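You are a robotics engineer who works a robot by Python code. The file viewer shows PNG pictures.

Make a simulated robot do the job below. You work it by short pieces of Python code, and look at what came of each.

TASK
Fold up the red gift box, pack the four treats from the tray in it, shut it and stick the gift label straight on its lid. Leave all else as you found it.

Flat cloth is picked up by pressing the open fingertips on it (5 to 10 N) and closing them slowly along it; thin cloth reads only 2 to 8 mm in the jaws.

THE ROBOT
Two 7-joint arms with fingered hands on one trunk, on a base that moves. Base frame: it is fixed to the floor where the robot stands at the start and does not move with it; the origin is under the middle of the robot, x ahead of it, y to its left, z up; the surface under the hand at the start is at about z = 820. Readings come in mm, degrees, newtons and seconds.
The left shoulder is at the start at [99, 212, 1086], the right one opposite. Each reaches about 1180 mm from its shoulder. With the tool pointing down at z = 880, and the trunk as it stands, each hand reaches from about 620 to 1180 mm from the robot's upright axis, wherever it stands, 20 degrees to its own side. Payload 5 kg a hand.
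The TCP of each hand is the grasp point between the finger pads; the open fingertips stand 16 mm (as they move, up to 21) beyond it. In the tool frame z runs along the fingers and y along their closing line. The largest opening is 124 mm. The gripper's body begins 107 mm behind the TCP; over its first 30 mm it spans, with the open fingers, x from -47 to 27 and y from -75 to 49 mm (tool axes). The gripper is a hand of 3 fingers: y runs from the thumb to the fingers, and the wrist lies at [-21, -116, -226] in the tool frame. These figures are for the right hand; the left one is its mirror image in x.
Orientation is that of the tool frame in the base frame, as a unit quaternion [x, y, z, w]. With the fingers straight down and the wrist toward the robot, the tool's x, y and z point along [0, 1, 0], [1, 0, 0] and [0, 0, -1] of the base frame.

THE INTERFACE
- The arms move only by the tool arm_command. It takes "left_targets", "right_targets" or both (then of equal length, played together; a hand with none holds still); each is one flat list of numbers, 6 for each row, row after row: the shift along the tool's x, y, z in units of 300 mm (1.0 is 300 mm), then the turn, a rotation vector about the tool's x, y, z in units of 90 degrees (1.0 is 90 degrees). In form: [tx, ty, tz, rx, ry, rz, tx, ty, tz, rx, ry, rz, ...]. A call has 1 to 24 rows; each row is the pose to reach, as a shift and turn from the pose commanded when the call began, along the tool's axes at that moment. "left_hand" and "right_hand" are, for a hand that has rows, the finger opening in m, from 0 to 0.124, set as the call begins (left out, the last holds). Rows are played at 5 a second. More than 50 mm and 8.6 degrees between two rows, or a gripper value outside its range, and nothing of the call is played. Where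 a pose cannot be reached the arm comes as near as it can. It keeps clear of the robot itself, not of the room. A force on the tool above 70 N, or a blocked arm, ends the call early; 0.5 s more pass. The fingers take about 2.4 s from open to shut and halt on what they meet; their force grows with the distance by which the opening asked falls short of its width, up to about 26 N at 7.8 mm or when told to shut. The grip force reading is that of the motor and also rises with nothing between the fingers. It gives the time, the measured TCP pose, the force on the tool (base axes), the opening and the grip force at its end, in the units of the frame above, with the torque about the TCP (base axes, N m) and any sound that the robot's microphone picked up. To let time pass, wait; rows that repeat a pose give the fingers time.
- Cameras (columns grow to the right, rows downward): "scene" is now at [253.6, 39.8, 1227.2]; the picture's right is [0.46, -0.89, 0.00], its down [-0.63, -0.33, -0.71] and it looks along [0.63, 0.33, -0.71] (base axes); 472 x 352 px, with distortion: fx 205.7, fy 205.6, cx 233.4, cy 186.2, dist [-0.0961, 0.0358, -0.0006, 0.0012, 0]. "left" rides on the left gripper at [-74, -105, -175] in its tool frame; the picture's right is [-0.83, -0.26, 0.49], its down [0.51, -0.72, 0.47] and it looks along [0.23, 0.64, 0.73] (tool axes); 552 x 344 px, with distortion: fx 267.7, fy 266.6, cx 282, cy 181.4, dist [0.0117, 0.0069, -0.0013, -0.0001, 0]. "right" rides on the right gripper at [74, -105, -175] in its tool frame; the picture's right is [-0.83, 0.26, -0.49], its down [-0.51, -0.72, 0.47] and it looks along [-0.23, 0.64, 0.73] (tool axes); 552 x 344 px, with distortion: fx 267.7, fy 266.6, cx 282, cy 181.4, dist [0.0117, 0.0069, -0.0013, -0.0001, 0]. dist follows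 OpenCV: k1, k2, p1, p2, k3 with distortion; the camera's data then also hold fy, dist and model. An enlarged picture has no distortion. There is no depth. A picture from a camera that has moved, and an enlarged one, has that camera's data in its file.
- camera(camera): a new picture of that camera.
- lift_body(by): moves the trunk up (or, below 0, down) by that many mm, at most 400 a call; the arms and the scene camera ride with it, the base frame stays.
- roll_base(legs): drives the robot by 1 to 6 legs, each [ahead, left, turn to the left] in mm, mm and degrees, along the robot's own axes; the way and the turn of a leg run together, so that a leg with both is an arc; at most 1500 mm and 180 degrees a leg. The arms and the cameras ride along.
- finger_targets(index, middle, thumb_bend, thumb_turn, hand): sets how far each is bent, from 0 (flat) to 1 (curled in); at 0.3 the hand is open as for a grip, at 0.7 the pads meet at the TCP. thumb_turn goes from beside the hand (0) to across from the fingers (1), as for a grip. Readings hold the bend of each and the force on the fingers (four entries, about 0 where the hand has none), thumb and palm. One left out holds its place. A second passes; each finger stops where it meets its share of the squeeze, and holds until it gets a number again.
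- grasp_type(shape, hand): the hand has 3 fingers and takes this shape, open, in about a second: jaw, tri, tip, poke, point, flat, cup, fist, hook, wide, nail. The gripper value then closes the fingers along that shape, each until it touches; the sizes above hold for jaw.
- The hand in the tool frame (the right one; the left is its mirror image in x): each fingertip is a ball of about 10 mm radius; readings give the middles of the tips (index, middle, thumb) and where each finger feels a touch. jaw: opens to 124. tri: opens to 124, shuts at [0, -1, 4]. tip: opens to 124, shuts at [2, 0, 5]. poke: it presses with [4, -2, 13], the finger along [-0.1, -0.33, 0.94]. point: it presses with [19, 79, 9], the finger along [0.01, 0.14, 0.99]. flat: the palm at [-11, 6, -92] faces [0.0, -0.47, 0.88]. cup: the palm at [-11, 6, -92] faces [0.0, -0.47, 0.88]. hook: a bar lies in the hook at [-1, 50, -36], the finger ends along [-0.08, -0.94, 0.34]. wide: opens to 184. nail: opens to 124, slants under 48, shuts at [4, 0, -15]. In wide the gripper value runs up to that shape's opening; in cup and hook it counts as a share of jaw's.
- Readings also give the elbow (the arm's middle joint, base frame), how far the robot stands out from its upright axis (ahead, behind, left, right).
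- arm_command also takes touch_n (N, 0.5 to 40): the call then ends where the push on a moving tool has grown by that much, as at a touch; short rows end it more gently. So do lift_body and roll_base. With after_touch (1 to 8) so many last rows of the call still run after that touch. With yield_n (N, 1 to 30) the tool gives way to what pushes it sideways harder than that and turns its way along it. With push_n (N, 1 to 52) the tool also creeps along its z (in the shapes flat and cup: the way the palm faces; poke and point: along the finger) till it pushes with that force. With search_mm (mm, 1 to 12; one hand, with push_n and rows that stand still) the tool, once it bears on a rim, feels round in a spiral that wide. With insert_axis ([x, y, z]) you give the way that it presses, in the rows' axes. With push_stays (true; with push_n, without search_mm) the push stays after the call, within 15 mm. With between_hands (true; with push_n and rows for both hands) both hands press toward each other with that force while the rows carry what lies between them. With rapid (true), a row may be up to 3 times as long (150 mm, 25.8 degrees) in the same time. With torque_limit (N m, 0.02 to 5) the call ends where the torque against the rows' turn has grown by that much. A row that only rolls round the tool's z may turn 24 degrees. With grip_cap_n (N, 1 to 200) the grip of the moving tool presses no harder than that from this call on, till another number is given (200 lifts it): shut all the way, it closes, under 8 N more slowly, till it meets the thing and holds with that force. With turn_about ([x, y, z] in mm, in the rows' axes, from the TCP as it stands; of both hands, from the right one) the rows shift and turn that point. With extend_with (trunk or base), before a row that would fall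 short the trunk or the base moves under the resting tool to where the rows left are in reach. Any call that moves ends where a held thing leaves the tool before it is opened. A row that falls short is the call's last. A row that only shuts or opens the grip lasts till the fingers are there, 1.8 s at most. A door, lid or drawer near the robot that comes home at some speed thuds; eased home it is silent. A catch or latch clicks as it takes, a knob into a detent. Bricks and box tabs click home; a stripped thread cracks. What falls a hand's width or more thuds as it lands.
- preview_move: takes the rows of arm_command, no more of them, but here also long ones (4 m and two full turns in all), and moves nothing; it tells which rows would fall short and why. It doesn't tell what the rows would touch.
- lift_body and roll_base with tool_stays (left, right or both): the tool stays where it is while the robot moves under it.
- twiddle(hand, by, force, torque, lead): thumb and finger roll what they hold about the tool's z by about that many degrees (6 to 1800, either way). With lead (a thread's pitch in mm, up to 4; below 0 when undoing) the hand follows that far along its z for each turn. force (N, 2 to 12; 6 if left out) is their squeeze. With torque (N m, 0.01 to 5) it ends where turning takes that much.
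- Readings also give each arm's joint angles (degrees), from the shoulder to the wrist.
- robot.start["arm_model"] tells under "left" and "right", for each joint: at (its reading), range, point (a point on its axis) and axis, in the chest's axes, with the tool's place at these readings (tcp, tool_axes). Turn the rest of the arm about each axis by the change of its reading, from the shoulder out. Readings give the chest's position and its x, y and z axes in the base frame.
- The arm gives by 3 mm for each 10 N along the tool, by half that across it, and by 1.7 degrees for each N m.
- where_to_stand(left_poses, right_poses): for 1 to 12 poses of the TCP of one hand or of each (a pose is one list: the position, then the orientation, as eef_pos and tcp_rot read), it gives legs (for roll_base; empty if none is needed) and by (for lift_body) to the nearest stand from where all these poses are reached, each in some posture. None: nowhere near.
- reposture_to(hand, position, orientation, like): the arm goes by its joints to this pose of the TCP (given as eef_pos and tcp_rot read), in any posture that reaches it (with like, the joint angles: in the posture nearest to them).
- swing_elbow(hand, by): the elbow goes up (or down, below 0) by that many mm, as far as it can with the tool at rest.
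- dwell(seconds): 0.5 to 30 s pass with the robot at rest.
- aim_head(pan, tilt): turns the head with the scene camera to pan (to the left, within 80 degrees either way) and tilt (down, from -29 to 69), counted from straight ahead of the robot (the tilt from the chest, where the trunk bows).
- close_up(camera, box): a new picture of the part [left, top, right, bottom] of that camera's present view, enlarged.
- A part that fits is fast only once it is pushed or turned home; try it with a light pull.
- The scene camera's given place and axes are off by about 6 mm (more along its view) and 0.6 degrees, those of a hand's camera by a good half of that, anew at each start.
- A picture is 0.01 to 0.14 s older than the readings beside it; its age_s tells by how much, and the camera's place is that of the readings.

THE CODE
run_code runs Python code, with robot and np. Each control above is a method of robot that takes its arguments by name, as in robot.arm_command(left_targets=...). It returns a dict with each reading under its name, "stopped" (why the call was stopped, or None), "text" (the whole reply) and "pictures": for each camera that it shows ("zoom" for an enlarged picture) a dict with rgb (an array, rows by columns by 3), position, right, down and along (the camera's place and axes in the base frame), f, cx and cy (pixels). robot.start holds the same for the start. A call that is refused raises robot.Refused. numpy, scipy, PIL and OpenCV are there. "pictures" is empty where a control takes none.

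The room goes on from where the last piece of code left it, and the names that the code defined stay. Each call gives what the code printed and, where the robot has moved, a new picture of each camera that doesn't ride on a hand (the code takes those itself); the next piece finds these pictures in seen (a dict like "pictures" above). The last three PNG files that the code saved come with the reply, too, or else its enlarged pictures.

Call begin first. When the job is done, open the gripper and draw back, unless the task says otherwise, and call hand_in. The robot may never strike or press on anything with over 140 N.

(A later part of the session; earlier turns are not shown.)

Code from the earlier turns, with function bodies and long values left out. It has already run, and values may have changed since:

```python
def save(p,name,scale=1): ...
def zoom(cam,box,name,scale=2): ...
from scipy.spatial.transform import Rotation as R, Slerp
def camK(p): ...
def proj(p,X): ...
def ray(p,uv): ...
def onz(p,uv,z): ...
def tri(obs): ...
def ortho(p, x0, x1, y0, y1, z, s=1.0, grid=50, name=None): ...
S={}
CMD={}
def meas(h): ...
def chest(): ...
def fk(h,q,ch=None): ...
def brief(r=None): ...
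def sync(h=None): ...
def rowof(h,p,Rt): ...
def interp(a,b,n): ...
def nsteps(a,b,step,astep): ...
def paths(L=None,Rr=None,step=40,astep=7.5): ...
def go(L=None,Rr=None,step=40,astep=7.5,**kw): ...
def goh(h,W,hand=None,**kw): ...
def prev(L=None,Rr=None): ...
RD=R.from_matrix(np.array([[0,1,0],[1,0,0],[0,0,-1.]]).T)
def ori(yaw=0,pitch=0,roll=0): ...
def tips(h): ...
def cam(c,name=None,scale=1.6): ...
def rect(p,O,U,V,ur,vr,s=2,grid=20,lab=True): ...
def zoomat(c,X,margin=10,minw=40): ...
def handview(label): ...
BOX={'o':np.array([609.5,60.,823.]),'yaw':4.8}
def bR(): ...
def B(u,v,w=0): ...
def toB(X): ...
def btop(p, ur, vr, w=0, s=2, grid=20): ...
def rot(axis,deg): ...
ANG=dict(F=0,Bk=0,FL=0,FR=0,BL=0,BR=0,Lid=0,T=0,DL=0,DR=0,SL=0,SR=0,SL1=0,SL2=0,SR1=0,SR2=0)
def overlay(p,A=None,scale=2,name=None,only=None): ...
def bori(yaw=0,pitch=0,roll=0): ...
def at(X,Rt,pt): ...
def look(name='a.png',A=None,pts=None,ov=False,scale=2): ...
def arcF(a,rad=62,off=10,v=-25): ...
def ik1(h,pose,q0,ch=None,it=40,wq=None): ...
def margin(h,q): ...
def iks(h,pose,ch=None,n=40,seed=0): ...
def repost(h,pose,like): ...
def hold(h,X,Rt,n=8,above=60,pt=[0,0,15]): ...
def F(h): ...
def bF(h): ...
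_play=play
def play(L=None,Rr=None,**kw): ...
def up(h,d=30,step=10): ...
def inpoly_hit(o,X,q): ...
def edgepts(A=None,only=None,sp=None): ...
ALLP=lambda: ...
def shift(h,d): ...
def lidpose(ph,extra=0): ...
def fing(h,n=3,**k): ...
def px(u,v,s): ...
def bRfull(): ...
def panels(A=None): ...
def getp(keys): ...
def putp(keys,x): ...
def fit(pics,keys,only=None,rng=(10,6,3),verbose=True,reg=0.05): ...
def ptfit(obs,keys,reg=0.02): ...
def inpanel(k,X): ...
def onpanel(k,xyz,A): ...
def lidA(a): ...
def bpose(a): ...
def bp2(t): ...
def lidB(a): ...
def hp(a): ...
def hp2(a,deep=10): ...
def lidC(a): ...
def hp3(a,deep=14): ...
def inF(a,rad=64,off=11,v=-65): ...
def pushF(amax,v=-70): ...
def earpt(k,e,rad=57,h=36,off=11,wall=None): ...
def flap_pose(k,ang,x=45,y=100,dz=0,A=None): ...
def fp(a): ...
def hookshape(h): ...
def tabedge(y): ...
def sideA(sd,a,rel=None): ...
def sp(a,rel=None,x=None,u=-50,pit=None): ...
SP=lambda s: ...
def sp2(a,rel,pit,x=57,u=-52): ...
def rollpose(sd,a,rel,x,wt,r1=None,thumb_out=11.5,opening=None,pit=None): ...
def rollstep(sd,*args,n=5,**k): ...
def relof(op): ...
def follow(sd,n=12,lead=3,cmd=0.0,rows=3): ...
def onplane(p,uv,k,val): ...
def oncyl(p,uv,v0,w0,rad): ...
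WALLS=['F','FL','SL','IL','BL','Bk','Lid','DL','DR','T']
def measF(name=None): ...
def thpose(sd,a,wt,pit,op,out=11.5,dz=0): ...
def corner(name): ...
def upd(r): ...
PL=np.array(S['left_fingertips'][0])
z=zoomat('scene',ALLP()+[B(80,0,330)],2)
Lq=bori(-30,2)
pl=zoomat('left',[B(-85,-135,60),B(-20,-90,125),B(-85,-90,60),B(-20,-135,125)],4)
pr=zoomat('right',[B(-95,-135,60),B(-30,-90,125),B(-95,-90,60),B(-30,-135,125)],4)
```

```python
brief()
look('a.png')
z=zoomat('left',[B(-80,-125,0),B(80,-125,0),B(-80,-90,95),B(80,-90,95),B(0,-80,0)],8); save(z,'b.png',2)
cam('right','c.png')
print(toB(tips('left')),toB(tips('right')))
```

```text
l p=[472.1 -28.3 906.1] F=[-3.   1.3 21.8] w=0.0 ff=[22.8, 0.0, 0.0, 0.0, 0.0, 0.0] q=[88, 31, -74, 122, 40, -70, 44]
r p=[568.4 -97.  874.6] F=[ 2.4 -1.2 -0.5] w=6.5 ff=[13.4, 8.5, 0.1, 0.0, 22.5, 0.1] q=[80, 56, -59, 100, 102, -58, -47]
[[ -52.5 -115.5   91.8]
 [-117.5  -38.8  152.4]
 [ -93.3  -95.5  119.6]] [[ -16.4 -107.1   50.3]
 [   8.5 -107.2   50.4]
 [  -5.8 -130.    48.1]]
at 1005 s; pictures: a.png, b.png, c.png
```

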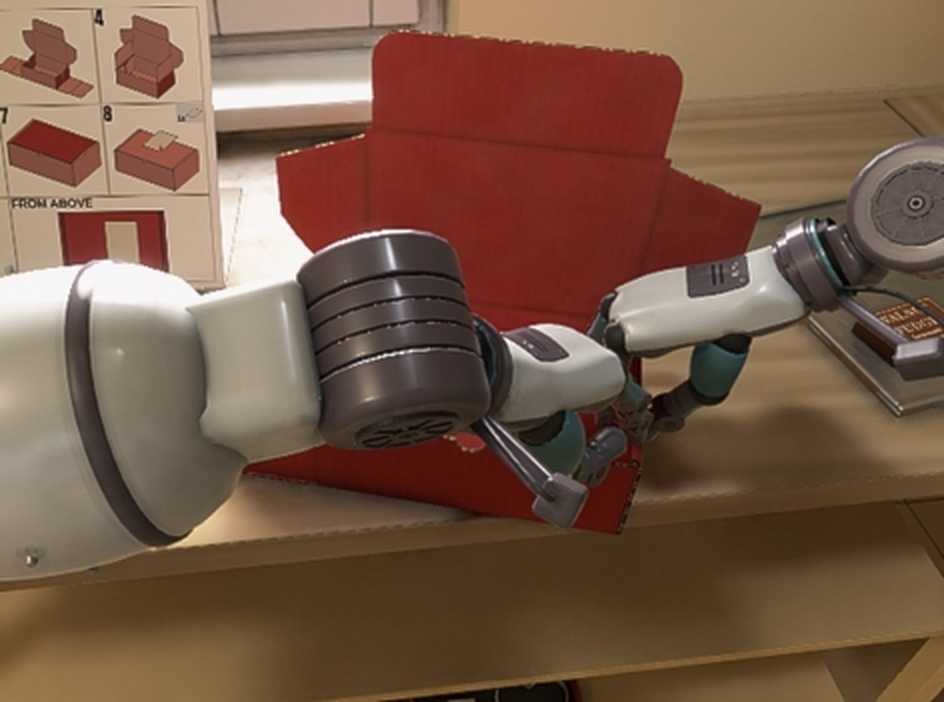

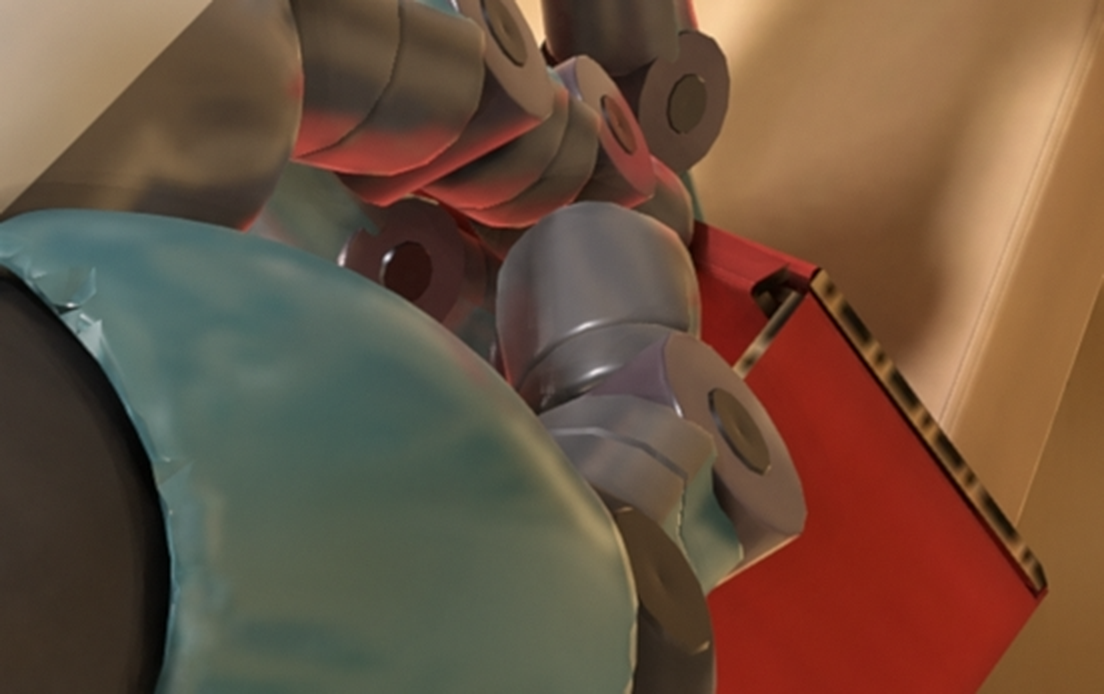

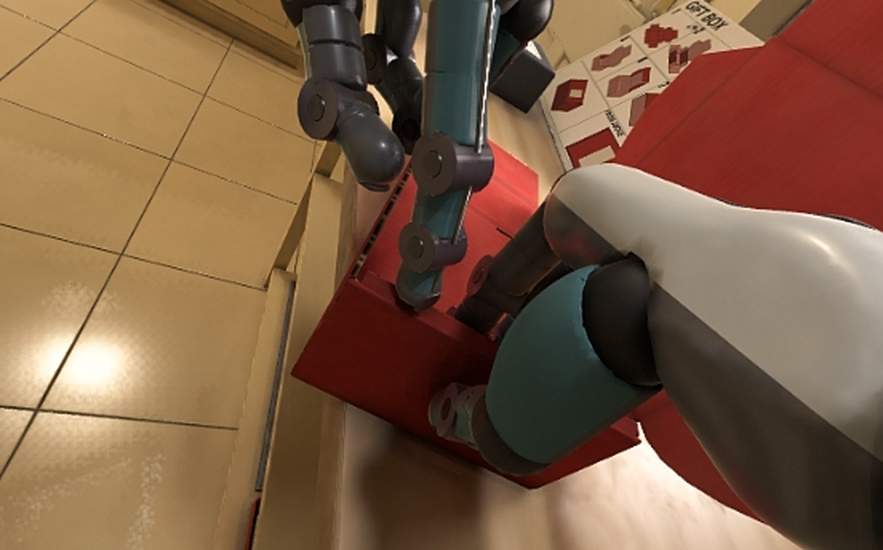

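```python
for i in range(5):
    P=[(CMD['left'][0]+[0,0,-3],CMD['left'][1])]*3
    tgt=P[-1]
    a=np.concatenate([rowof('left',*x) for x in P]).tolist()
    r=upd(robot.arm_command(left_targets=a)); CMD['left']=tgt
    print(i,bF('left'),bF('right'),toB(tips('left'))[0].round(1),toB(tips('right'))[[0,2]].round(1).tolist(),S['right_gripper_width'],r['stopped'],S['left_bend'])
    if F('left')[2]>34 or r['stopped']: break
print(r['text'])
cam('right','c.png')
```

```text
0 [-3.1  2.9 26. ] [ 3.2 -1.2 -0.1] [ -52.7 -116.1   92.5] [[-17.3, -106.4, 48.5], [-5.7, -130.2, 48.1]] 6.4 None [0.28, 1.0, 1.0, 0.87]
1 [-4.3  2.9 28. ] [ 2.  -2.1 -0.1] [ -53.7 -115.3   92.5] [[-17.3, -106.6, 48.2], [-5.7, -130.4, 47.8]] 6.3 None [0.27, 1.0, 1.0, 0.87]
   # 1008.1 ['heard: click, click']
2 [-2.9  1.7 31.3] [ 3.8 -1.3  0.7] [ -53.4 -116.1   91.1] [[-17.6, -106.7, 48.1], [-5.9, -130.4, 47.7]] 5.6 None [0.28, 1.0, 1.0, 0.87]
3 [-5.3  2.8 33.8] [ 5.1 -2.3 -0.6] [ -53.5 -116.8   90.8] [[-17.7, -106.9, 48.1], [-6.0, -130.7, 47.7]] 5.8 None [0.28, 1.0, 1.0, 0.87]
4 [-4.6  2.6 36.5] [ 5.2 -2.5 -0.4] [ -54.6 -117.4   90.6] [[-16.5, -107.0, 48.5], [-4.9, -130.8, 48.1]] 5.9 None [0.27, 1.0, 1.0, 0.87]
time: 1009.7
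left_eef_pos: [471.2, -30.2, 901.0]
left_tcp_rot: [0.898, 0.433, 0.021, 0.068]
left_ft_force: [-4.2, 3.2, 36.5]
left_mean force: [-4.84, 3.54, 36.57]
left_wrist_torque: [-2.47, -1.98, -0.14]
left_gripper_width: 0.0
left_gripper_force: 0.0
left_shape: point
left_bend: [0.27, 1.0, 1.0, 0.87]
left_finger forces: [37.3, 0.1, 0.0, 0.0, 0.0, 0.0]
left_fingertips: [[-19.3, 78.8, -0.1], [13.5, -9.1, -69.6], [-22.8, 37.1, -31.9]]
left_touch: [[-20.0, 84.1, 6.1], -, -]
left_joint angles: [86.5, 31.4, -74.5, 122.0, 37.6, -67.4, 44.2]
left_elbow: [263.0, 499.2, 1030.5]
right_eef_pos: [569.2, -97.9, 874.6]
right_tcp_rot: [0.07, 0.995, 0.076, 0.008]
right_ft_force: [4.8, -3.2, -0.4]
right_mean force: [4.41, -2.14, 0.08]
right_wrist_torque: [-0.01, -0.05, 0.07]
right_gripper_width: 5.9
right_gripper_force: 26.0
right_shape: jaw
right_bend: [0.71, 0.7, 0.64, 1.0]
right_finger forces: [11.8, 9.7, 0.0, 0.0, 23.6, 0.0]
right_fingertips: [[11.0, 7.1, 5.2], [-15.7, 8.9, 5.2], [-0.8, -16.4, 2.0]]
right_touch: [[8.6, -0.7, 3.8], [-16.4, 1.8, 4.5], [-0.3, -8.7, 2.8]]
right_joint angles: [79.5, 55.9, -58.7, 100.3, 101.7, -57.8, -47.3]
right_elbow: [227.4, -525.8, 1072.6]
left joints allow a turn about the tool's z of: [210.0, -60.0]
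trunk travel left (down, up): [-432.0, 131.0]
robot x, y, heading: [-140.0, 33.4, 5.5]
stands out: [745.0, 260.0, 515.0, 683.0]
chest position: [-88.6, 37.7, 1246.2]
chest axes: [[0.8862, 0.0799, -0.4564], [-0.0902, 0.9959, -0.0007], [0.4545, 0.0418, 0.8898]]
head pan, tilt: [0.0, 45.0]
at 1010 s; pictures: scene, c.png
```

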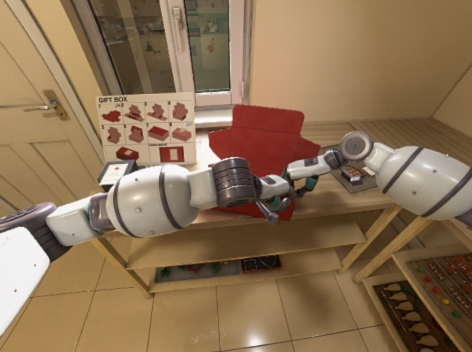

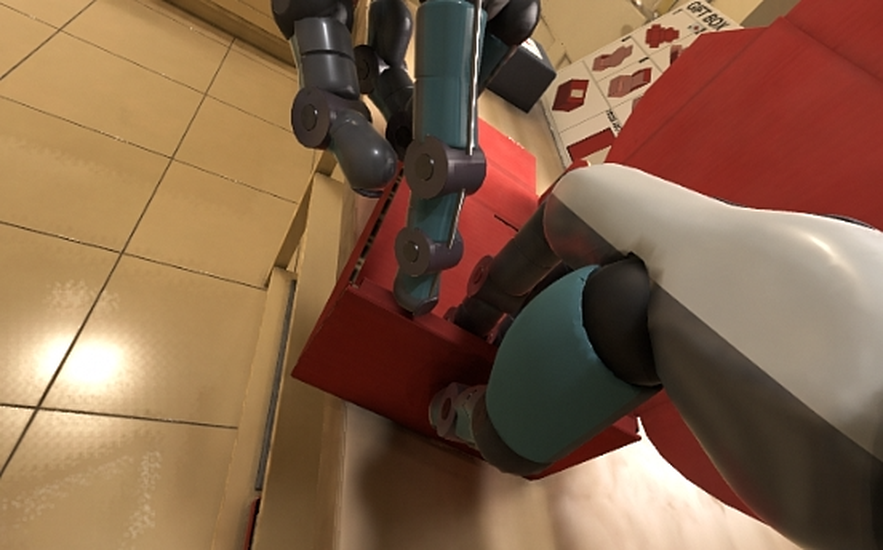

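```python
m=meas('left'); 
go(L=(CMD['left'][0]+[0,0,45],CMD['left'][1]),step=8,quiet=True)
up('left',40)
go(L=shift('left',[-20,120,40]),quiet=True)
sync()
go(Rr=[CMD['right']]*6,rh=0.03,quiet=True)
play(Rr=[CMD['right']]*4)
ANG.update({'SR':90,'SR1':90,'SR2':90,'FR':90,'BR':90,'F':90,'Bk':90})
look('a.png')
z=zoomat('left',[B(-80,-125,0),B(80,-125,0),B(-80,-90,95),B(80,-90,95),B(0,-80,0)],8); save(z,'b.png',2)
```

```text
l p=[ 469.6   94.5 1004.3] F=[-1.1  0.8  0.1] w=0.0 ff=[0.0, 0.0, 0.0, 0.0, 0.0, 0.0] q=[95, 44, -66, 127, 59, -74, 36]
r p=[569.5 -97.9 873.2] F=[-1.6  0.2 -0.1] w=29.9 ff=[0.0, 0.0, 0.0, 0.1, 0.0, 0.0] q=[80, 56, -59, 101, 102, -58, -47]
  > right joints allow a turn about the tool's z of: [190.0, -150.0]
at 1018 s; pictures: scene, a.png, b.png
```

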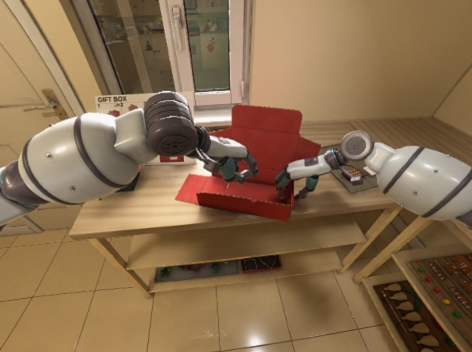

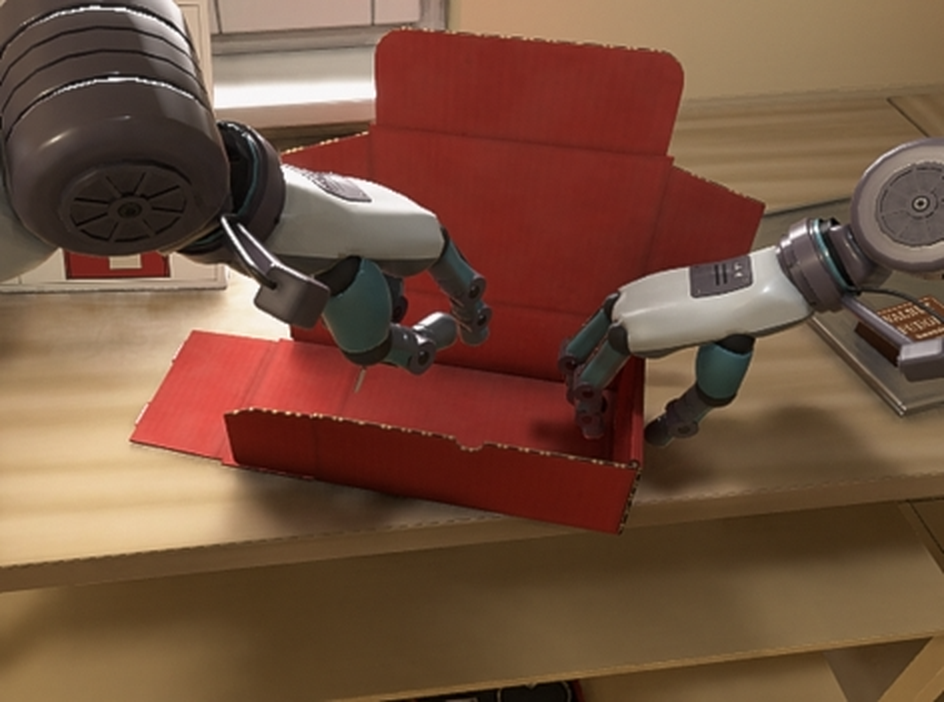

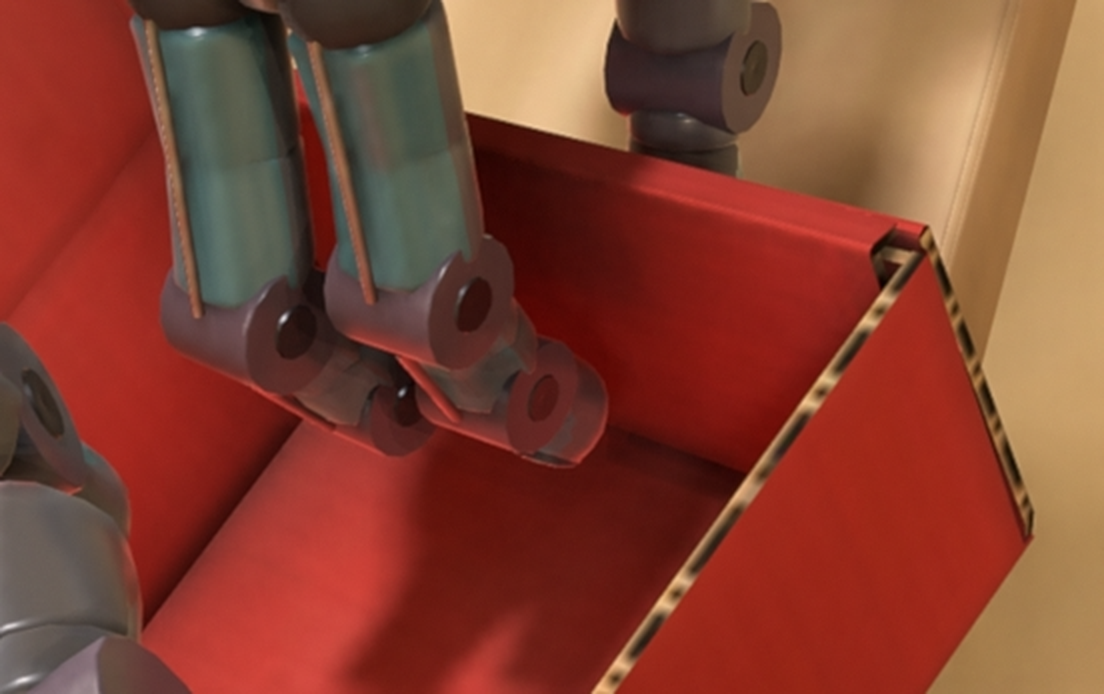

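```python
go(L=(B(-120,260,200),bori(-45,15)),step=30,quiet=True)
z=zoomat('scene',ALLP()+[B(80,0,330)],2); fit([z],['x','y','yaw','F','Bk','Lid','FL','BL'],only=WALLS,rng=(8,4,3)); overlay(z,None,2,'a.png')
print(toB(tips('right')), BOX)
pl=cam('left'); overlay(pl,None,1.6,'b.png');
print(S['right_tcp_rot'], (bR().inv()*meas('right')[1]*RD.inv()).as_euler('ZYX',degrees=True))
```

```text
{'x': 590.1, 'y': 14.8, 'yaw': -7.6, 'F': 88.3, 'Bk': 90.0, 'Lid': -1.2, 'FL': -0.5, 'BL': -0.8} n 466 med 0.08
[[ -14.7  -88.4   53.7]
 [   9.8  -88.4   52.9]
 [  -6.9 -139.4   45.8]] {'o': array([590.1,  14.8, 822. ]), 'yaw': np.float64(-7.581944897303858), 'pitch': 0.0, 'roll': 0.0}
[0.07, 0.995, 0.077, 0.007] [89.5 -8.9 -0.2]
at 1020 s; pictures: scene, a.png, b.png
```

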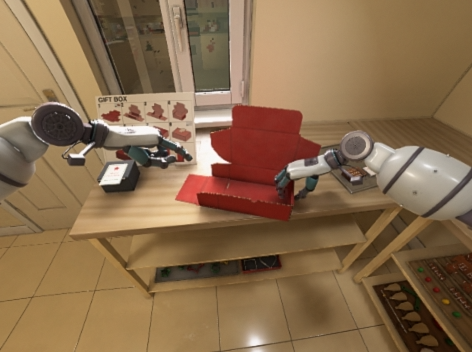

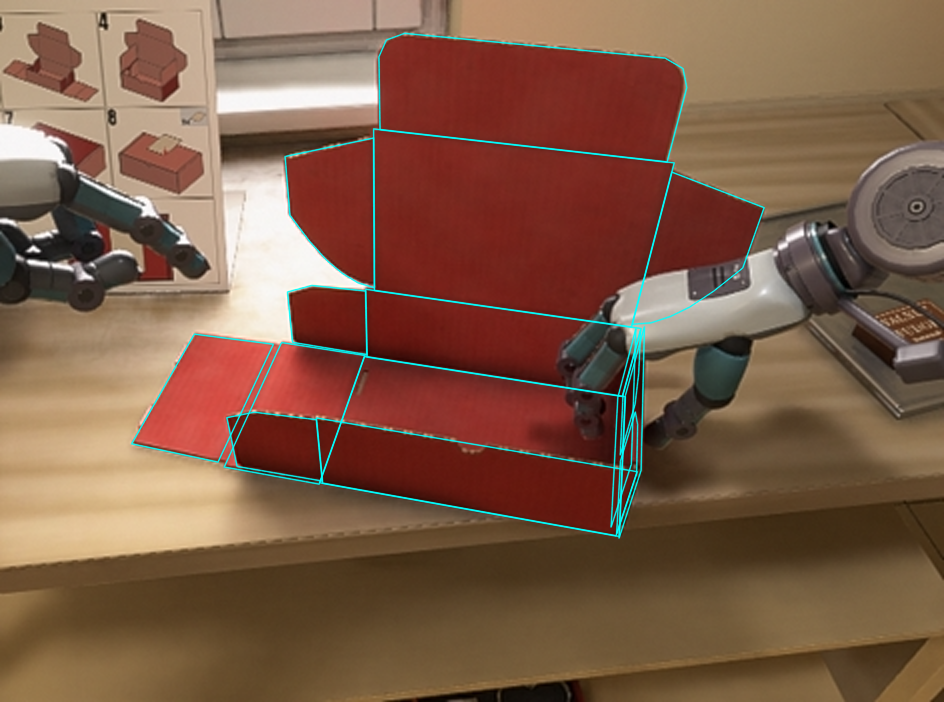

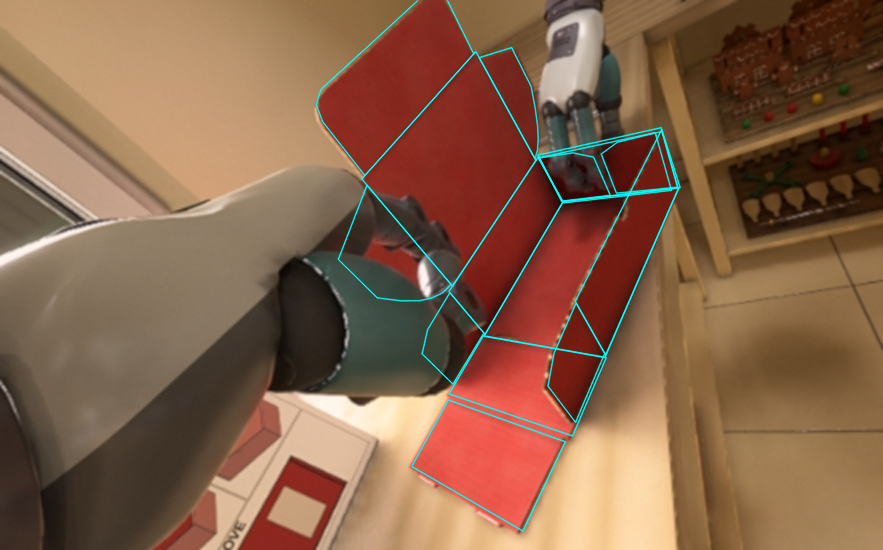

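```python
def tabedge(y): return 435+(325-y)*110/600
Rw=bori(90,4)
go(Rr=at(B(-4,-118.5,48),Rw,[-3.5,0,4.5]),step=4,quiet=True)
r=play(Rr=[CMD['right']]*8,rh=0.0,grip_cap_n=200); print(toB(tips('right')))
def movebox(h,o2,yaw2,step=8,lift=0):
    o1=BOX['o'].copy(); y1=BOX['yaw']; p0,R0=CMD[h]; o2=np.array([o2[0],o2[1],o1[2]])
    n=int(max(np.linalg.norm(o2-o1)/step,abs(yaw2-y1)/2))+1; P=[]
    for t in np.arange(1,n+1)/n:
        dR=R.from_euler('z',(yaw2-y1)*t,degrees=True); P.append((o1+(o2-o1)*t+dR.apply(p0-o1)+[0,0,lift if t<1 else 0],dR*R0))
    t=prev(**{'L' if h=='left' else 'Rr':[P[len(P)//2],P[-1]]})
    if 'every row' not in t: return
    r=play(**{'L' if h=='left' else 'Rr':P}); BOX['o']=o2; BOX['yaw']=yaw2; return r
movebox('right',(562,-10),15,lift=0.5)
z=zoomat('scene',ALLP()+[B(80,0,330)],2); fit([z],['x','y','yaw','F','Bk','Lid','FL','BL'],only=WALLS,rng=(14,8,4,3)); overlay(z,None,2,'a.png')
pl=cam('left'); overlay(pl,None,1.6,'b.png'); print(toB(tips('right')))
```

```text
l p=[ 504.5  289.4 1021.5] F=[0.  0.1 1. ] w=0.0 ff=[0.1, 0.0, 0.0, 0.0, 0.0, 0.0] q=[86, 68, -56, 117, 94, -48, -16]
r p=[ 564.8 -102.1  873.5] F=[-0.6 -1.  -0.2] w=4.9 ff=[14.9, 8.2, 0.0, 0.0, 23.2, 0.1] q=[82, 56, -60, 101, 98, -61, -44]
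  > right joints allow a turn about the tool's z of: [180.0, -150.0]
[[ -16.8 -108.1   47.4]
 [   5.1 -109.5   48.5]
 [  -8.8 -133.1   47.8]]
every row is in reach
l p=[ 504.6  289.4 1021.4] F=[ 0.4 -0.1  0.1] w=0.0 ff=[0.1, 0.0, 0.1, 0.0, 0.0, 0.0] q=[86, 68, -56, 117, 94, -49, -16]
r p=[ 584.6 -126.6  875.2] F=[ 0.3 -0.6 -0.5] w=4.6 ff=[15.4, 9.1, 0.0, 0.0, 24.4, 0.0] q=[84, 50, -59, 89, 107, -78, -70]
  > right joints allow a turn about the tool's z of: [210.0, -120.0]
{'x': 561.0, 'y': -8.6, 'yaw': 15.2, 'F': 88.8, 'Bk': 90.4, 'Lid': -2.7, 'FL': -1.8, 'BL': 1.8} n 463 med 0.03
[[ -17.  -109.7   48.9]
 [   6.7 -110.4   50.3]
 [  -8.5 -133.2   48.6]]
at 1026 s; pictures: scene, a.png, b.png
```

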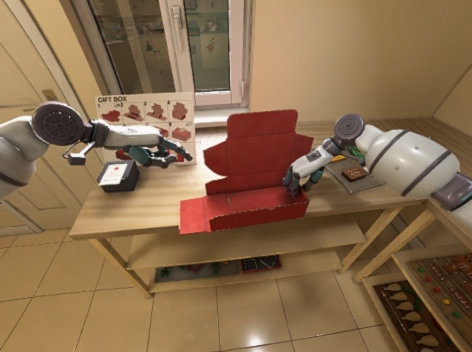

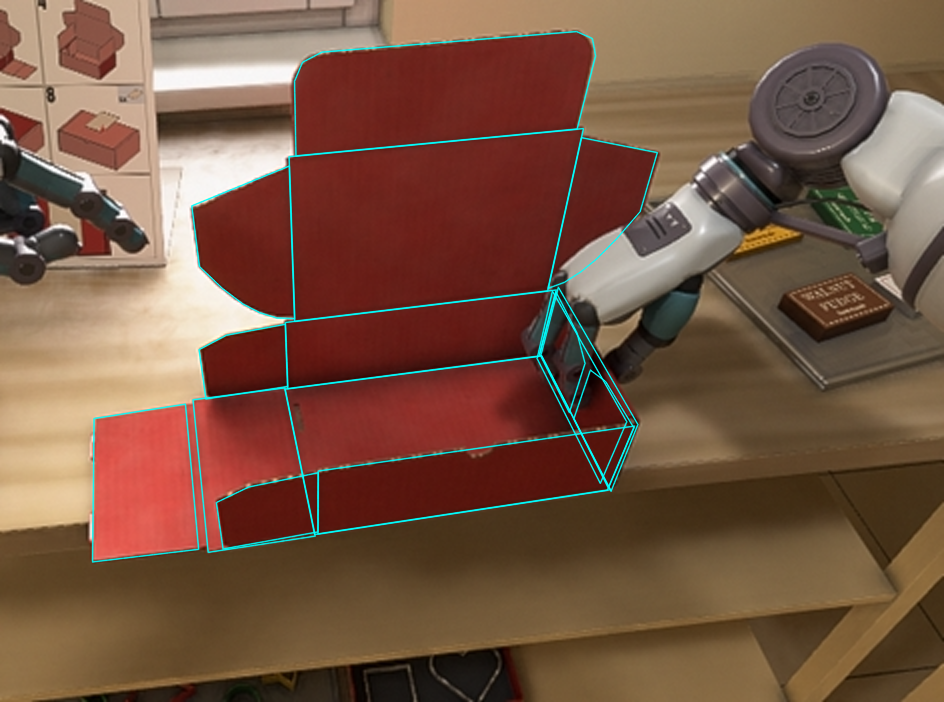

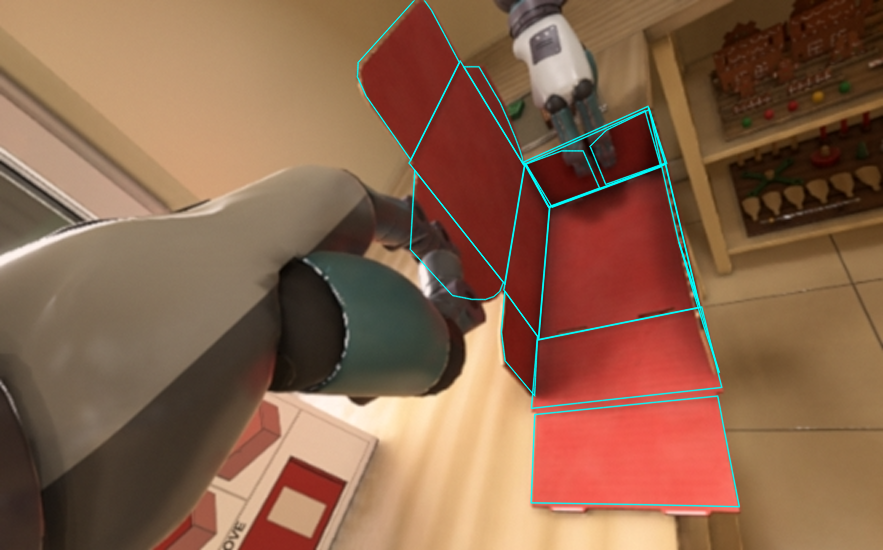

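```python
def pressdown(h,N,step=1.5,maxn=14,d=None):
    for i in range(maxn):
        tgt=(CMD[h][0]+[0,0,-step],CMD[h][1]); a=np.concatenate([rowof(h,*x) for x in [tgt]*3]).tolist()
        r=upd(robot.arm_command(**{h+'_targets':a})); CMD[h]=tgt
        if F(h)[2]>N or r['stopped']: break
    print(h,'press',bF(h),toB(tips(h)).round().tolist()); return r
pressdown('right',13)
Re=bori(-75,28)
W=[at(B(-130,190,120),Re,PL),at(B(-125,176,48),Re,PL),at(earpt('FL',-10),Re,PL)]
t=prev(L=W+[at(earpt('FL',e),Re,PL) for e in (45,90,134)])
if 'every row' in t:
    go(L=W,step=20,quiet=True)
    for e in range(0,91,15):
        r=go(L=at(earpt('FL',e),Re,PL),step=6,quiet=True); print(e,bF('left'),S['left_finger forces'][0],S['right_wrist_torque'],S['right_gripper_width'])
    ANG['FL']=88
    z=zoomat('scene',ALLP()+[B(80,0,330)],2); overlay(z,None,2,'a.png')
```

```text
right press [-0.1 -1.2 14.2] [[-14.0, -110.0, 46.0], [7.0, -109.0, 47.0], [-7.0, -133.0, 46.0]]
every row is in reach
0 [-0.7  0.1  0.3] 0.0 [-0.03, -0.02, -0.01] 5.0
15 [-1.   0.9 -0.1] 1.0 [-0.05, -0.04, 0.04] 5.0
30 [-2.2  0.2 -0.9] 1.5 [-0.01, -0.03, -0.02] 5.0
45 [-1.   0.3 -0.2] 1.1 [-0.02, -0.02, -0.08] 4.1
60 [-1.2  1.2 -0.5] 1.3 [-0.05, -0.05, -0.05] 3.9
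75 [-0.2  1.4 -0.2] 0.8 [-0.02, -0.03, -0.01] 4.6
90 [ 0.3  1.1 -0.5] 1.2 [-0.02, -0.01, -0.01] 4.6
at 1042 s; pictures: scene, a.png
```

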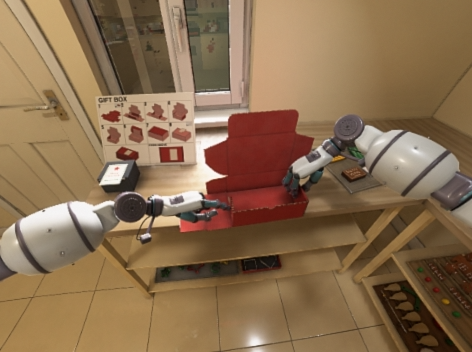

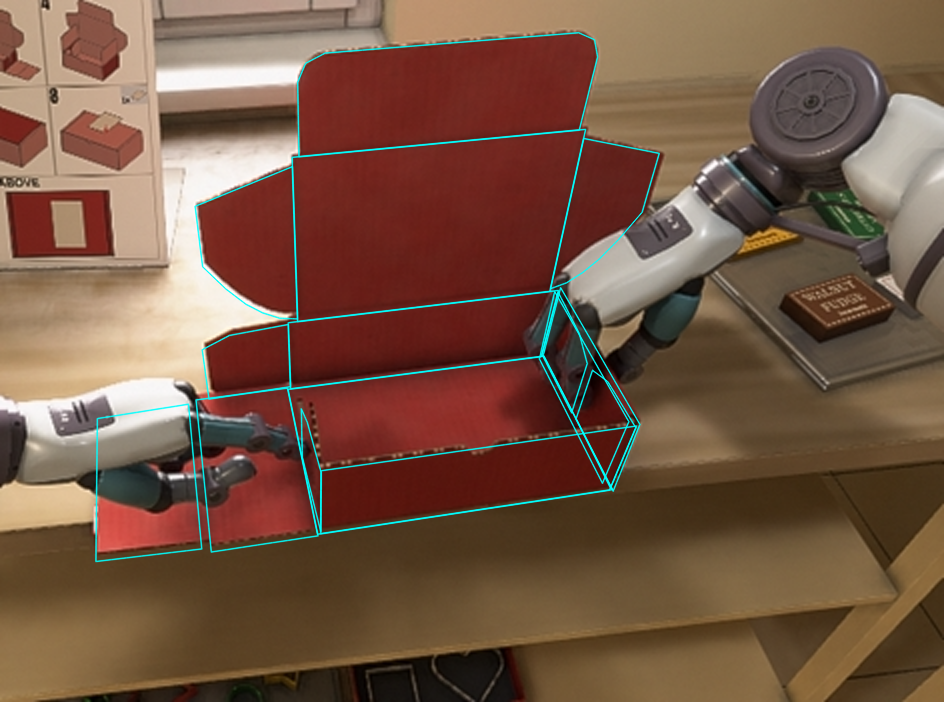

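```python
fit([z],['x','y','yaw','F','Bk','Lid'],only=['F','BL','Bk','Lid','DL','DR','T'],rng=(6,4,3))
for e in (100,110,120,127,132):
    r=go(L=at(earpt('FL',e),Re,PL),step=6,quiet=True); print(e,bF('left'),S['left_finger forces'][0],S['right_wrist_torque'],S['right_gripper_width'])
ANG['FL']=130
pr=cam('right'); z=zoomat('scene',SP(1),2); fit([z],['F','FL'],only=['F','FL'],rng=(8,5,3)); overlay(z,None,2,'b.png')
r=go(L=[at(earpt('FL',e),Re,PL) for e in (110,90,70,55)],step=10,quiet=True); upd(robot.dwell(seconds=1.5))
ANG['FL']=90
z=zoomat('scene',ALLP()+[B(80,0,330)],2);z2=zoomat('scene',SP(1),2); fit([z,z2],['x','y','yaw','F','FL','Bk','Lid'],only=['F','FL','BL','Bk','Lid','DL','DR','T'],rng=(8,5,3)); overlay(z2,None,2,'a.png');
```

```text
{'x': 564.6, 'y': -8.6, 'yaw': 14.5, 'F': 87.8, 'Bk': 90.3, 'Lid': -2.0} n 333 med 0.06
100 [-0.5  0.9  0.3] 0.8 [0.02, -0.04, -0.07] 4.7
110 [ 0.3 -0.1 -1. ] 0.9 [-0.02, -0.01, -0.05] 4.8
120 [ 0.1 -0.1  0. ] 0.9 [0.03, -0.03, -0.03] 4.8
127 [ 0.7  0.6 -0.9] 1.2 [-0.03, -0.02, 0.01] 4.6
132 [ 0.5  0.8 -0.1] 1.2 [-0.01, -0.04, 0.0] 4.6
{'F': 87.7, 'FL': 137.5} n 111 med 0.5
{'x': 564.4, 'y': -8.9, 'yaw': 14.5, 'F': 86.9, 'FL': 93.9, 'Bk': 90.2, 'Lid': -1.8} n 631 med 0.42
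at 1052 s; pictures: scene, b.png, a.png
```

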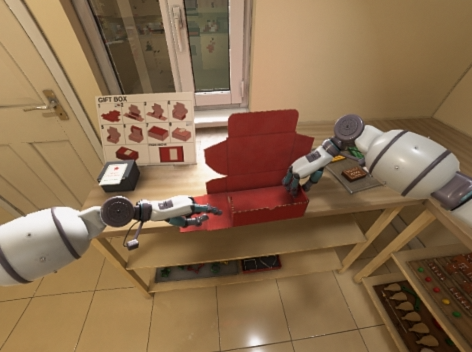

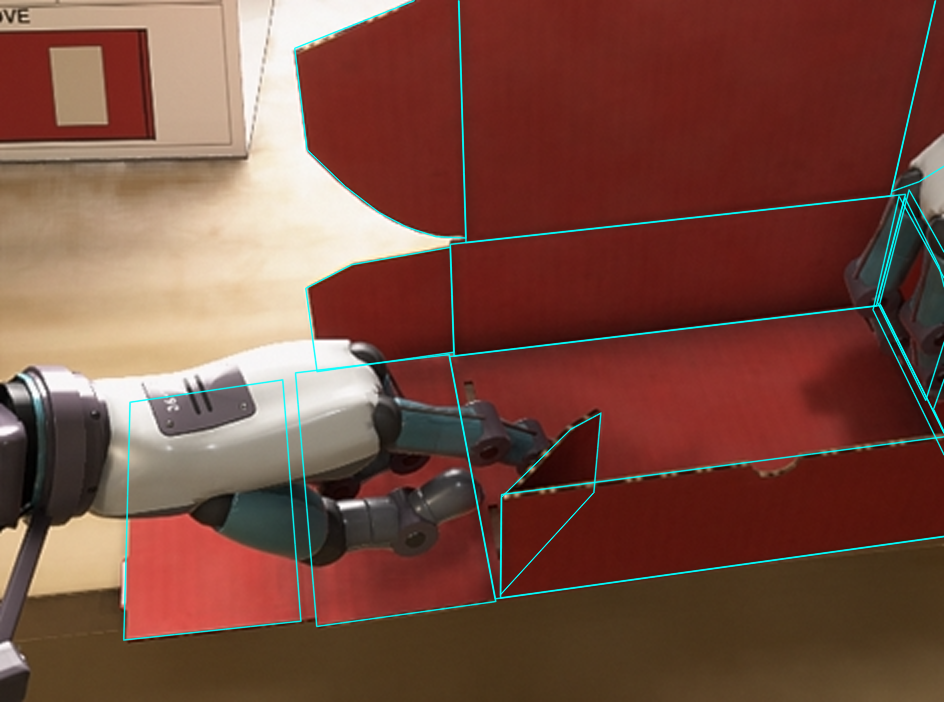

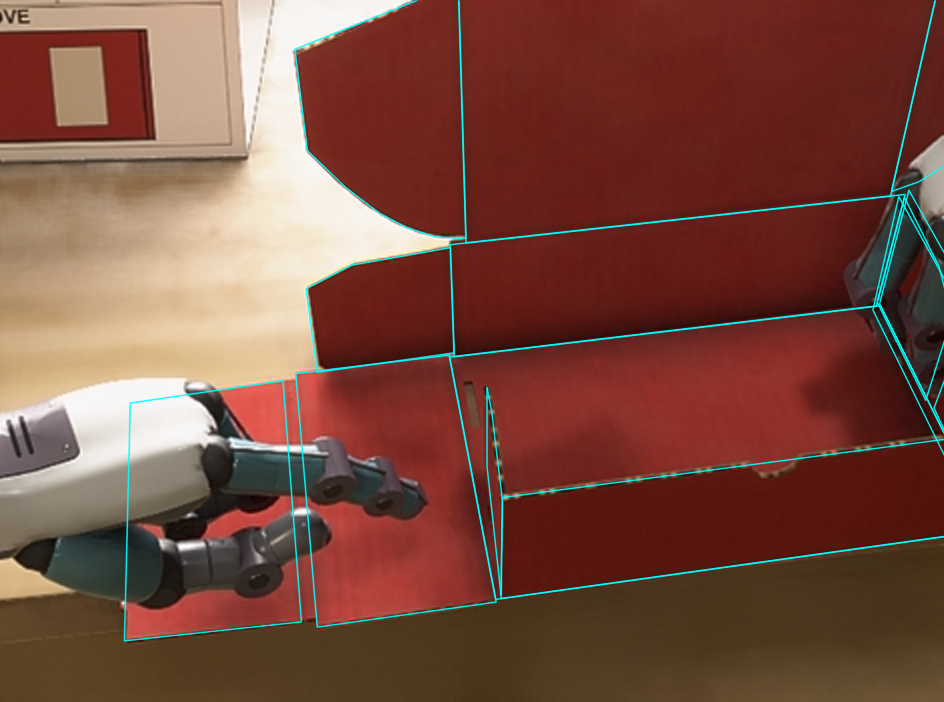

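```python
Re2=bori(-86,20)
W=[at(B(-20,225,60),bori(-78,26),PL),at(B(20,228,55),bori(-80,24),PL),at(B(103,220,46),Re2,PL),at(earpt('BL',-10,h=44),Re2,PL)]
t=prev(L=W+[at(earpt('BL',e),Re2,PL) for e in (45,90,135)])
if 'every row' in t:
    r=go(L=W,step=12,touch_n=4,quiet=True); print(toB(tips('left')[0]))
    if not r['stopped']:
        for e in range(0,91,15):
            r=go(L=at(earpt('BL',e,h=44-8*min(e,40)/40),Re2,PL),step=6,quiet=True); print(e,bF('left'),S['left_finger forces'][0],S['right_wrist_torque'],S['right_gripper_width'])
        ANG['BL']=88
    z=zoomat('scene',ALLP()+[B(80,0,330)],2); fit([z],['x','y','yaw','F','Bk','Lid'],only=['F','FL','Bk','Lid','DL','DR','T'],rng=(6,4,3)); overlay(z,None,2,'a.png')
```

```text
every row is in reach
[100.8 171.4  43.3]
0 [ 0.7 -0.6 -0.2] 0.3 [-0.04, -0.06, 0.03] 5.6
15 [ 1.7 -0.2 -0.7] 0.9 [-0.04, -0.04, 0.01] 5.6
30 [ 1.4  1.  -0.3] 1.5 [-0.01, -0.05, 0.04] 5.6
45 [ 0.8  0.4 -0.3] 1.0 [-0.03, -0.1, 0.04] 5.8
60 [1.5 0.9 0.5] 0.7 [-0.05, -0.06, 0.02] 5.8
75 [0.3 1.2 0.1] 0.9 [-0.05, -0.08, 0.04] 5.8
90 [ 0.   1.3 -0.4] 1.0 [-0.04, -0.03, 0.07] 5.9
{'x': 562.2, 'y': -9.3, 'yaw': 15.4, 'F': 86.6, 'Bk': 90.4, 'Lid': -2.4} n 353 med 0.45
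at 1070 s; pictures: scene, a.png
```

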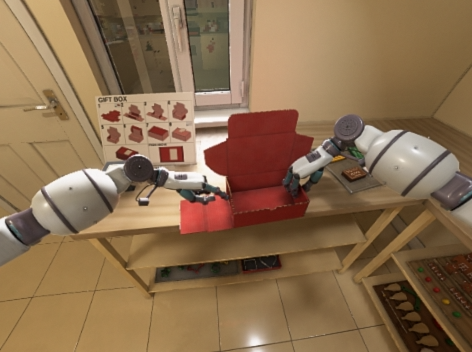

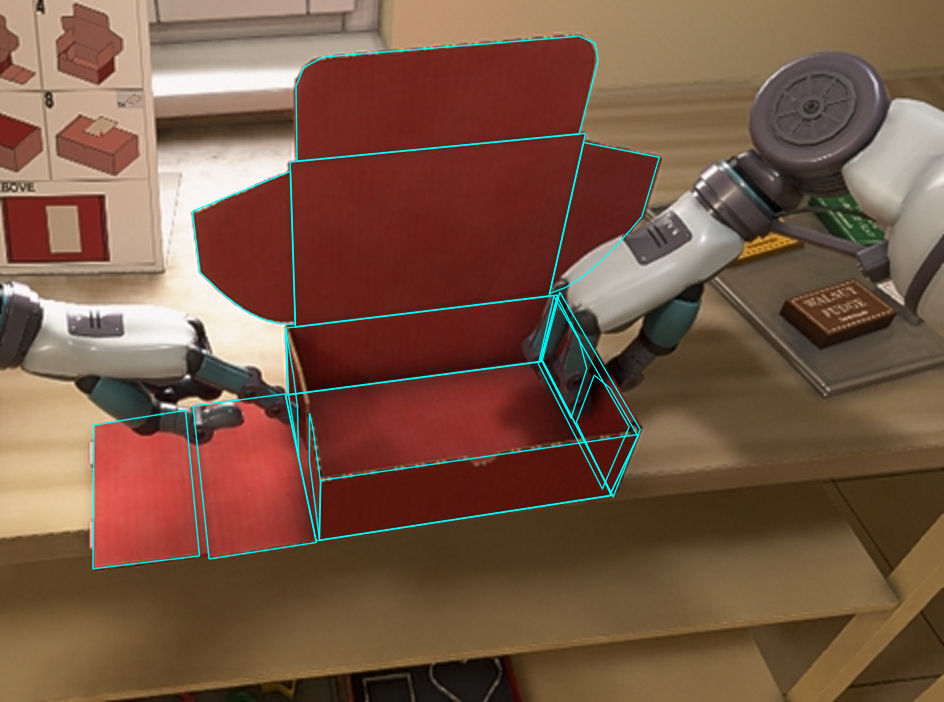

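```python
for e in (100,110,120,128):
    r=go(L=at(earpt('BL',e),Re2,PL),step=6,quiet=True); print(e,bF('left'),S['left_finger forces'])
ANG['BL']=130
z=zoomat('scene',SP(1),2); fit([z],['BL'],only=['BL'],rng=(8,5,3)); overlay(z,None,2,'b.png')
r=go(L=[at(earpt('BL',e),Re2,PL) for e in (110,90,70,55)],step=10,quiet=True)
go(L=at(B(0,260,90),Re2,PL),step=20,quiet=True)
ANG['BL']=90
z=zoomat('scene',ALLP()+[B(80,0,330)],2);z2=zoomat('scene',SP(1),2); fit([z,z2],['x','y','yaw','F','FL','BL','Bk','Lid'],only=['F','FL','BL','Bk','Lid','DL','DR','T','SL','IL'],rng=(8,5,3)); overlay(z2,None,2,'a.png')
pl=cam('left'); overlay(pl,None,1.6,'c.png');
```

```text
100 [-0.   0.2  0.1] [0.9, 0.0, 0.0, 0.0, 0.0, 0.0]
110 [-2.1  1.3 -0.3] [0.8, 0.0, 0.0, 0.0, 0.0, 0.0]
120 [-0.1  0.1  0.9] [0.9, 0.0, 0.1, 0.0, 0.1, 0.0]
128 [ 0.5  1.3 -0.1] [1.0, 0.1, 0.0, 0.1, 0.1, 0.0]
{'BL': 128.5} n 38 med 0.18
{'x': 562.4, 'y': -9.9, 'yaw': 15.3, 'F': 86.8, 'FL': 95.7, 'BL': 85.9, 'Bk': 90.7, 'Lid': -3.0} n 899 med 0.44
at 1078 s; pictures: scene, b.png, a.png, c.png
```

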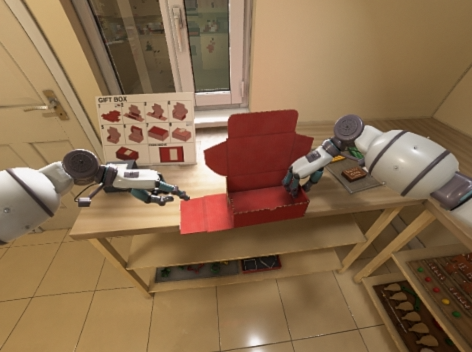

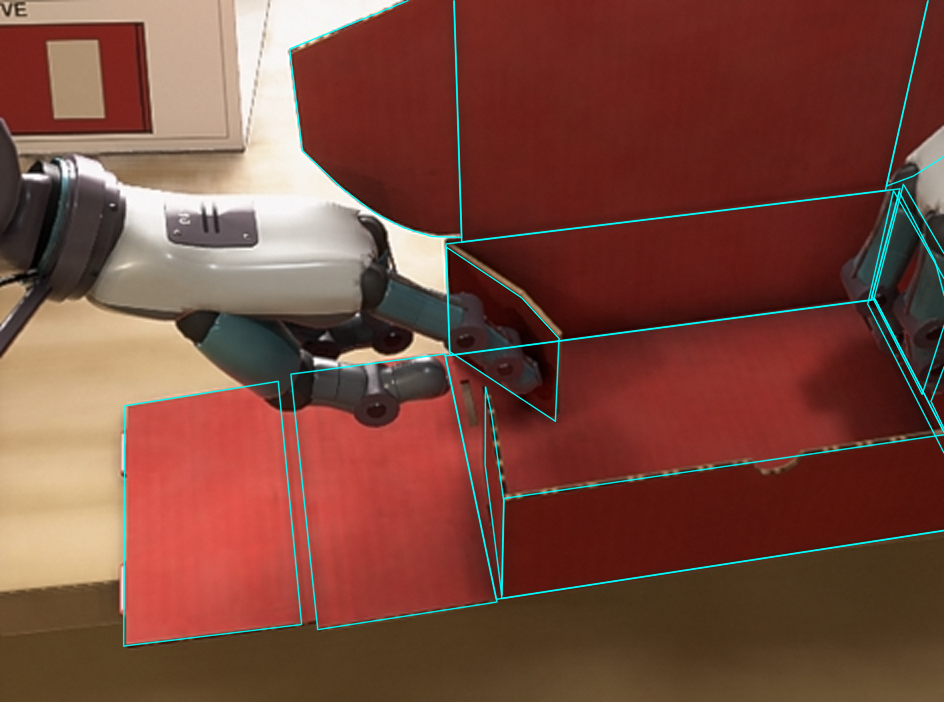

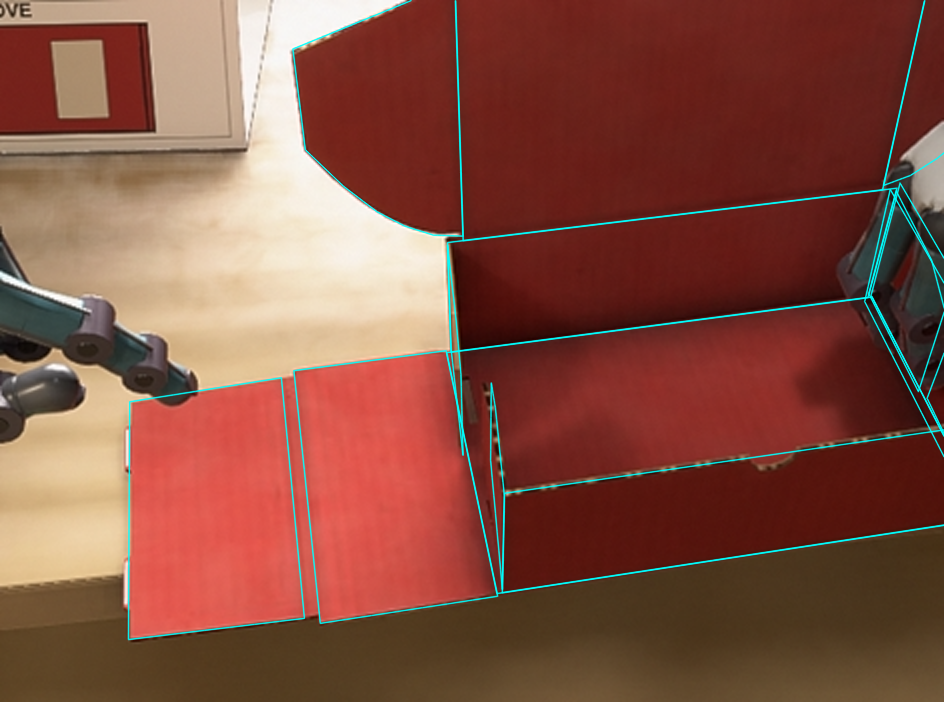

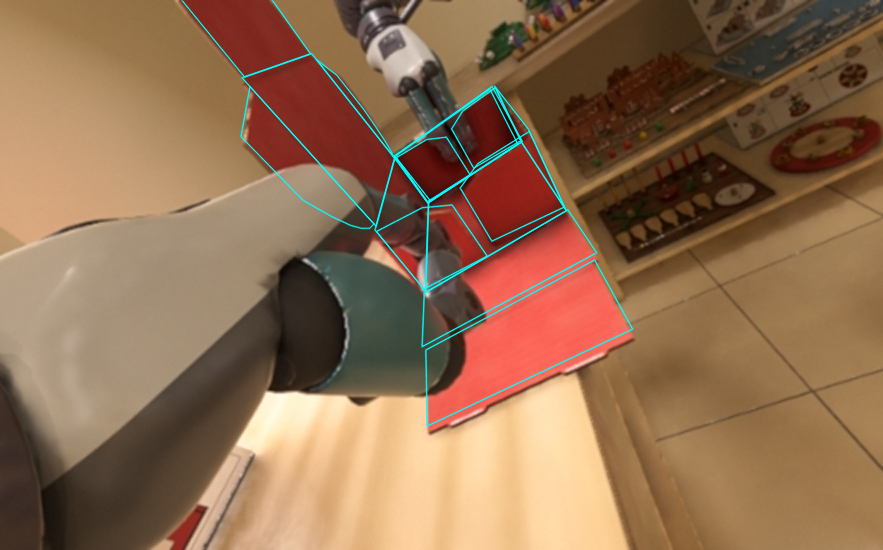

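```python
go(Rr=shift('right',[0,0,4]),step=2,quiet=True)
play(Rr=[CMD['right']]*6,rh=0.035,quiet=True)
up('right',75,15)
Rp=bori(0,8)
W=[(B(-50,-110,160),bori(50,6)),(B(-80,-45,140),Rp)]
t=prev(Rr=W+[(B(-78,-45,50),Rp)])
if 'every row' in t:
    go(Rr=W,rh=0.045,step=25,quiet=True); play(Rr=[CMD['right']]*2,quiet=True)
    z=zoomat('scene',ALLP()+[B(80,0,330)],2); fit([z],['x','y','yaw','F','Bk','Lid'],only=['F','FL','BL','Bk','Lid','DL','DR','T','SL','IL'],rng=(8,5,3))
    r=go(Rr=(B(-78,-45,50),Rp),step=10,touch_n=3); print(toB(tips('right')))
    pr=cam('right'); overlay(pr,None,1.6,'b.png')
    look('a.png',ov=True)
```

```text
every row is in reach
{'x': 562.7, 'y': -9.3, 'yaw': 14.9, 'F': 86.5, 'Bk': 90.5, 'Lid': -2.8} n 514 med 0.45
l p=[491.7 315.3 885.2] F=[1.2 1.  0.1] w=119.0 ff=[0.0, 0.0, 0.0, 0.1, 0.0, 0.0] q=[73, 65, -56, 104, 118, -50, -61]
r p=[498.7 -74.3 872.9] F=[ 0.2 -0.3  0.2] w=43.0 ff=[0.0, 0.1, 0.1, 0.0, 0.0, 0.1] q=[74, 59, -64, 132, 28, -71, 62]
  > right joints allow a turn about the tool's z of: [100.0, -240.0]
[[ -46.   -37.    49.9]
 [ -46.2  -60.3   50.9]
 [-111.2  -47.1   42.7]]
at 1090 s; pictures: scene, b.png, a.png
```

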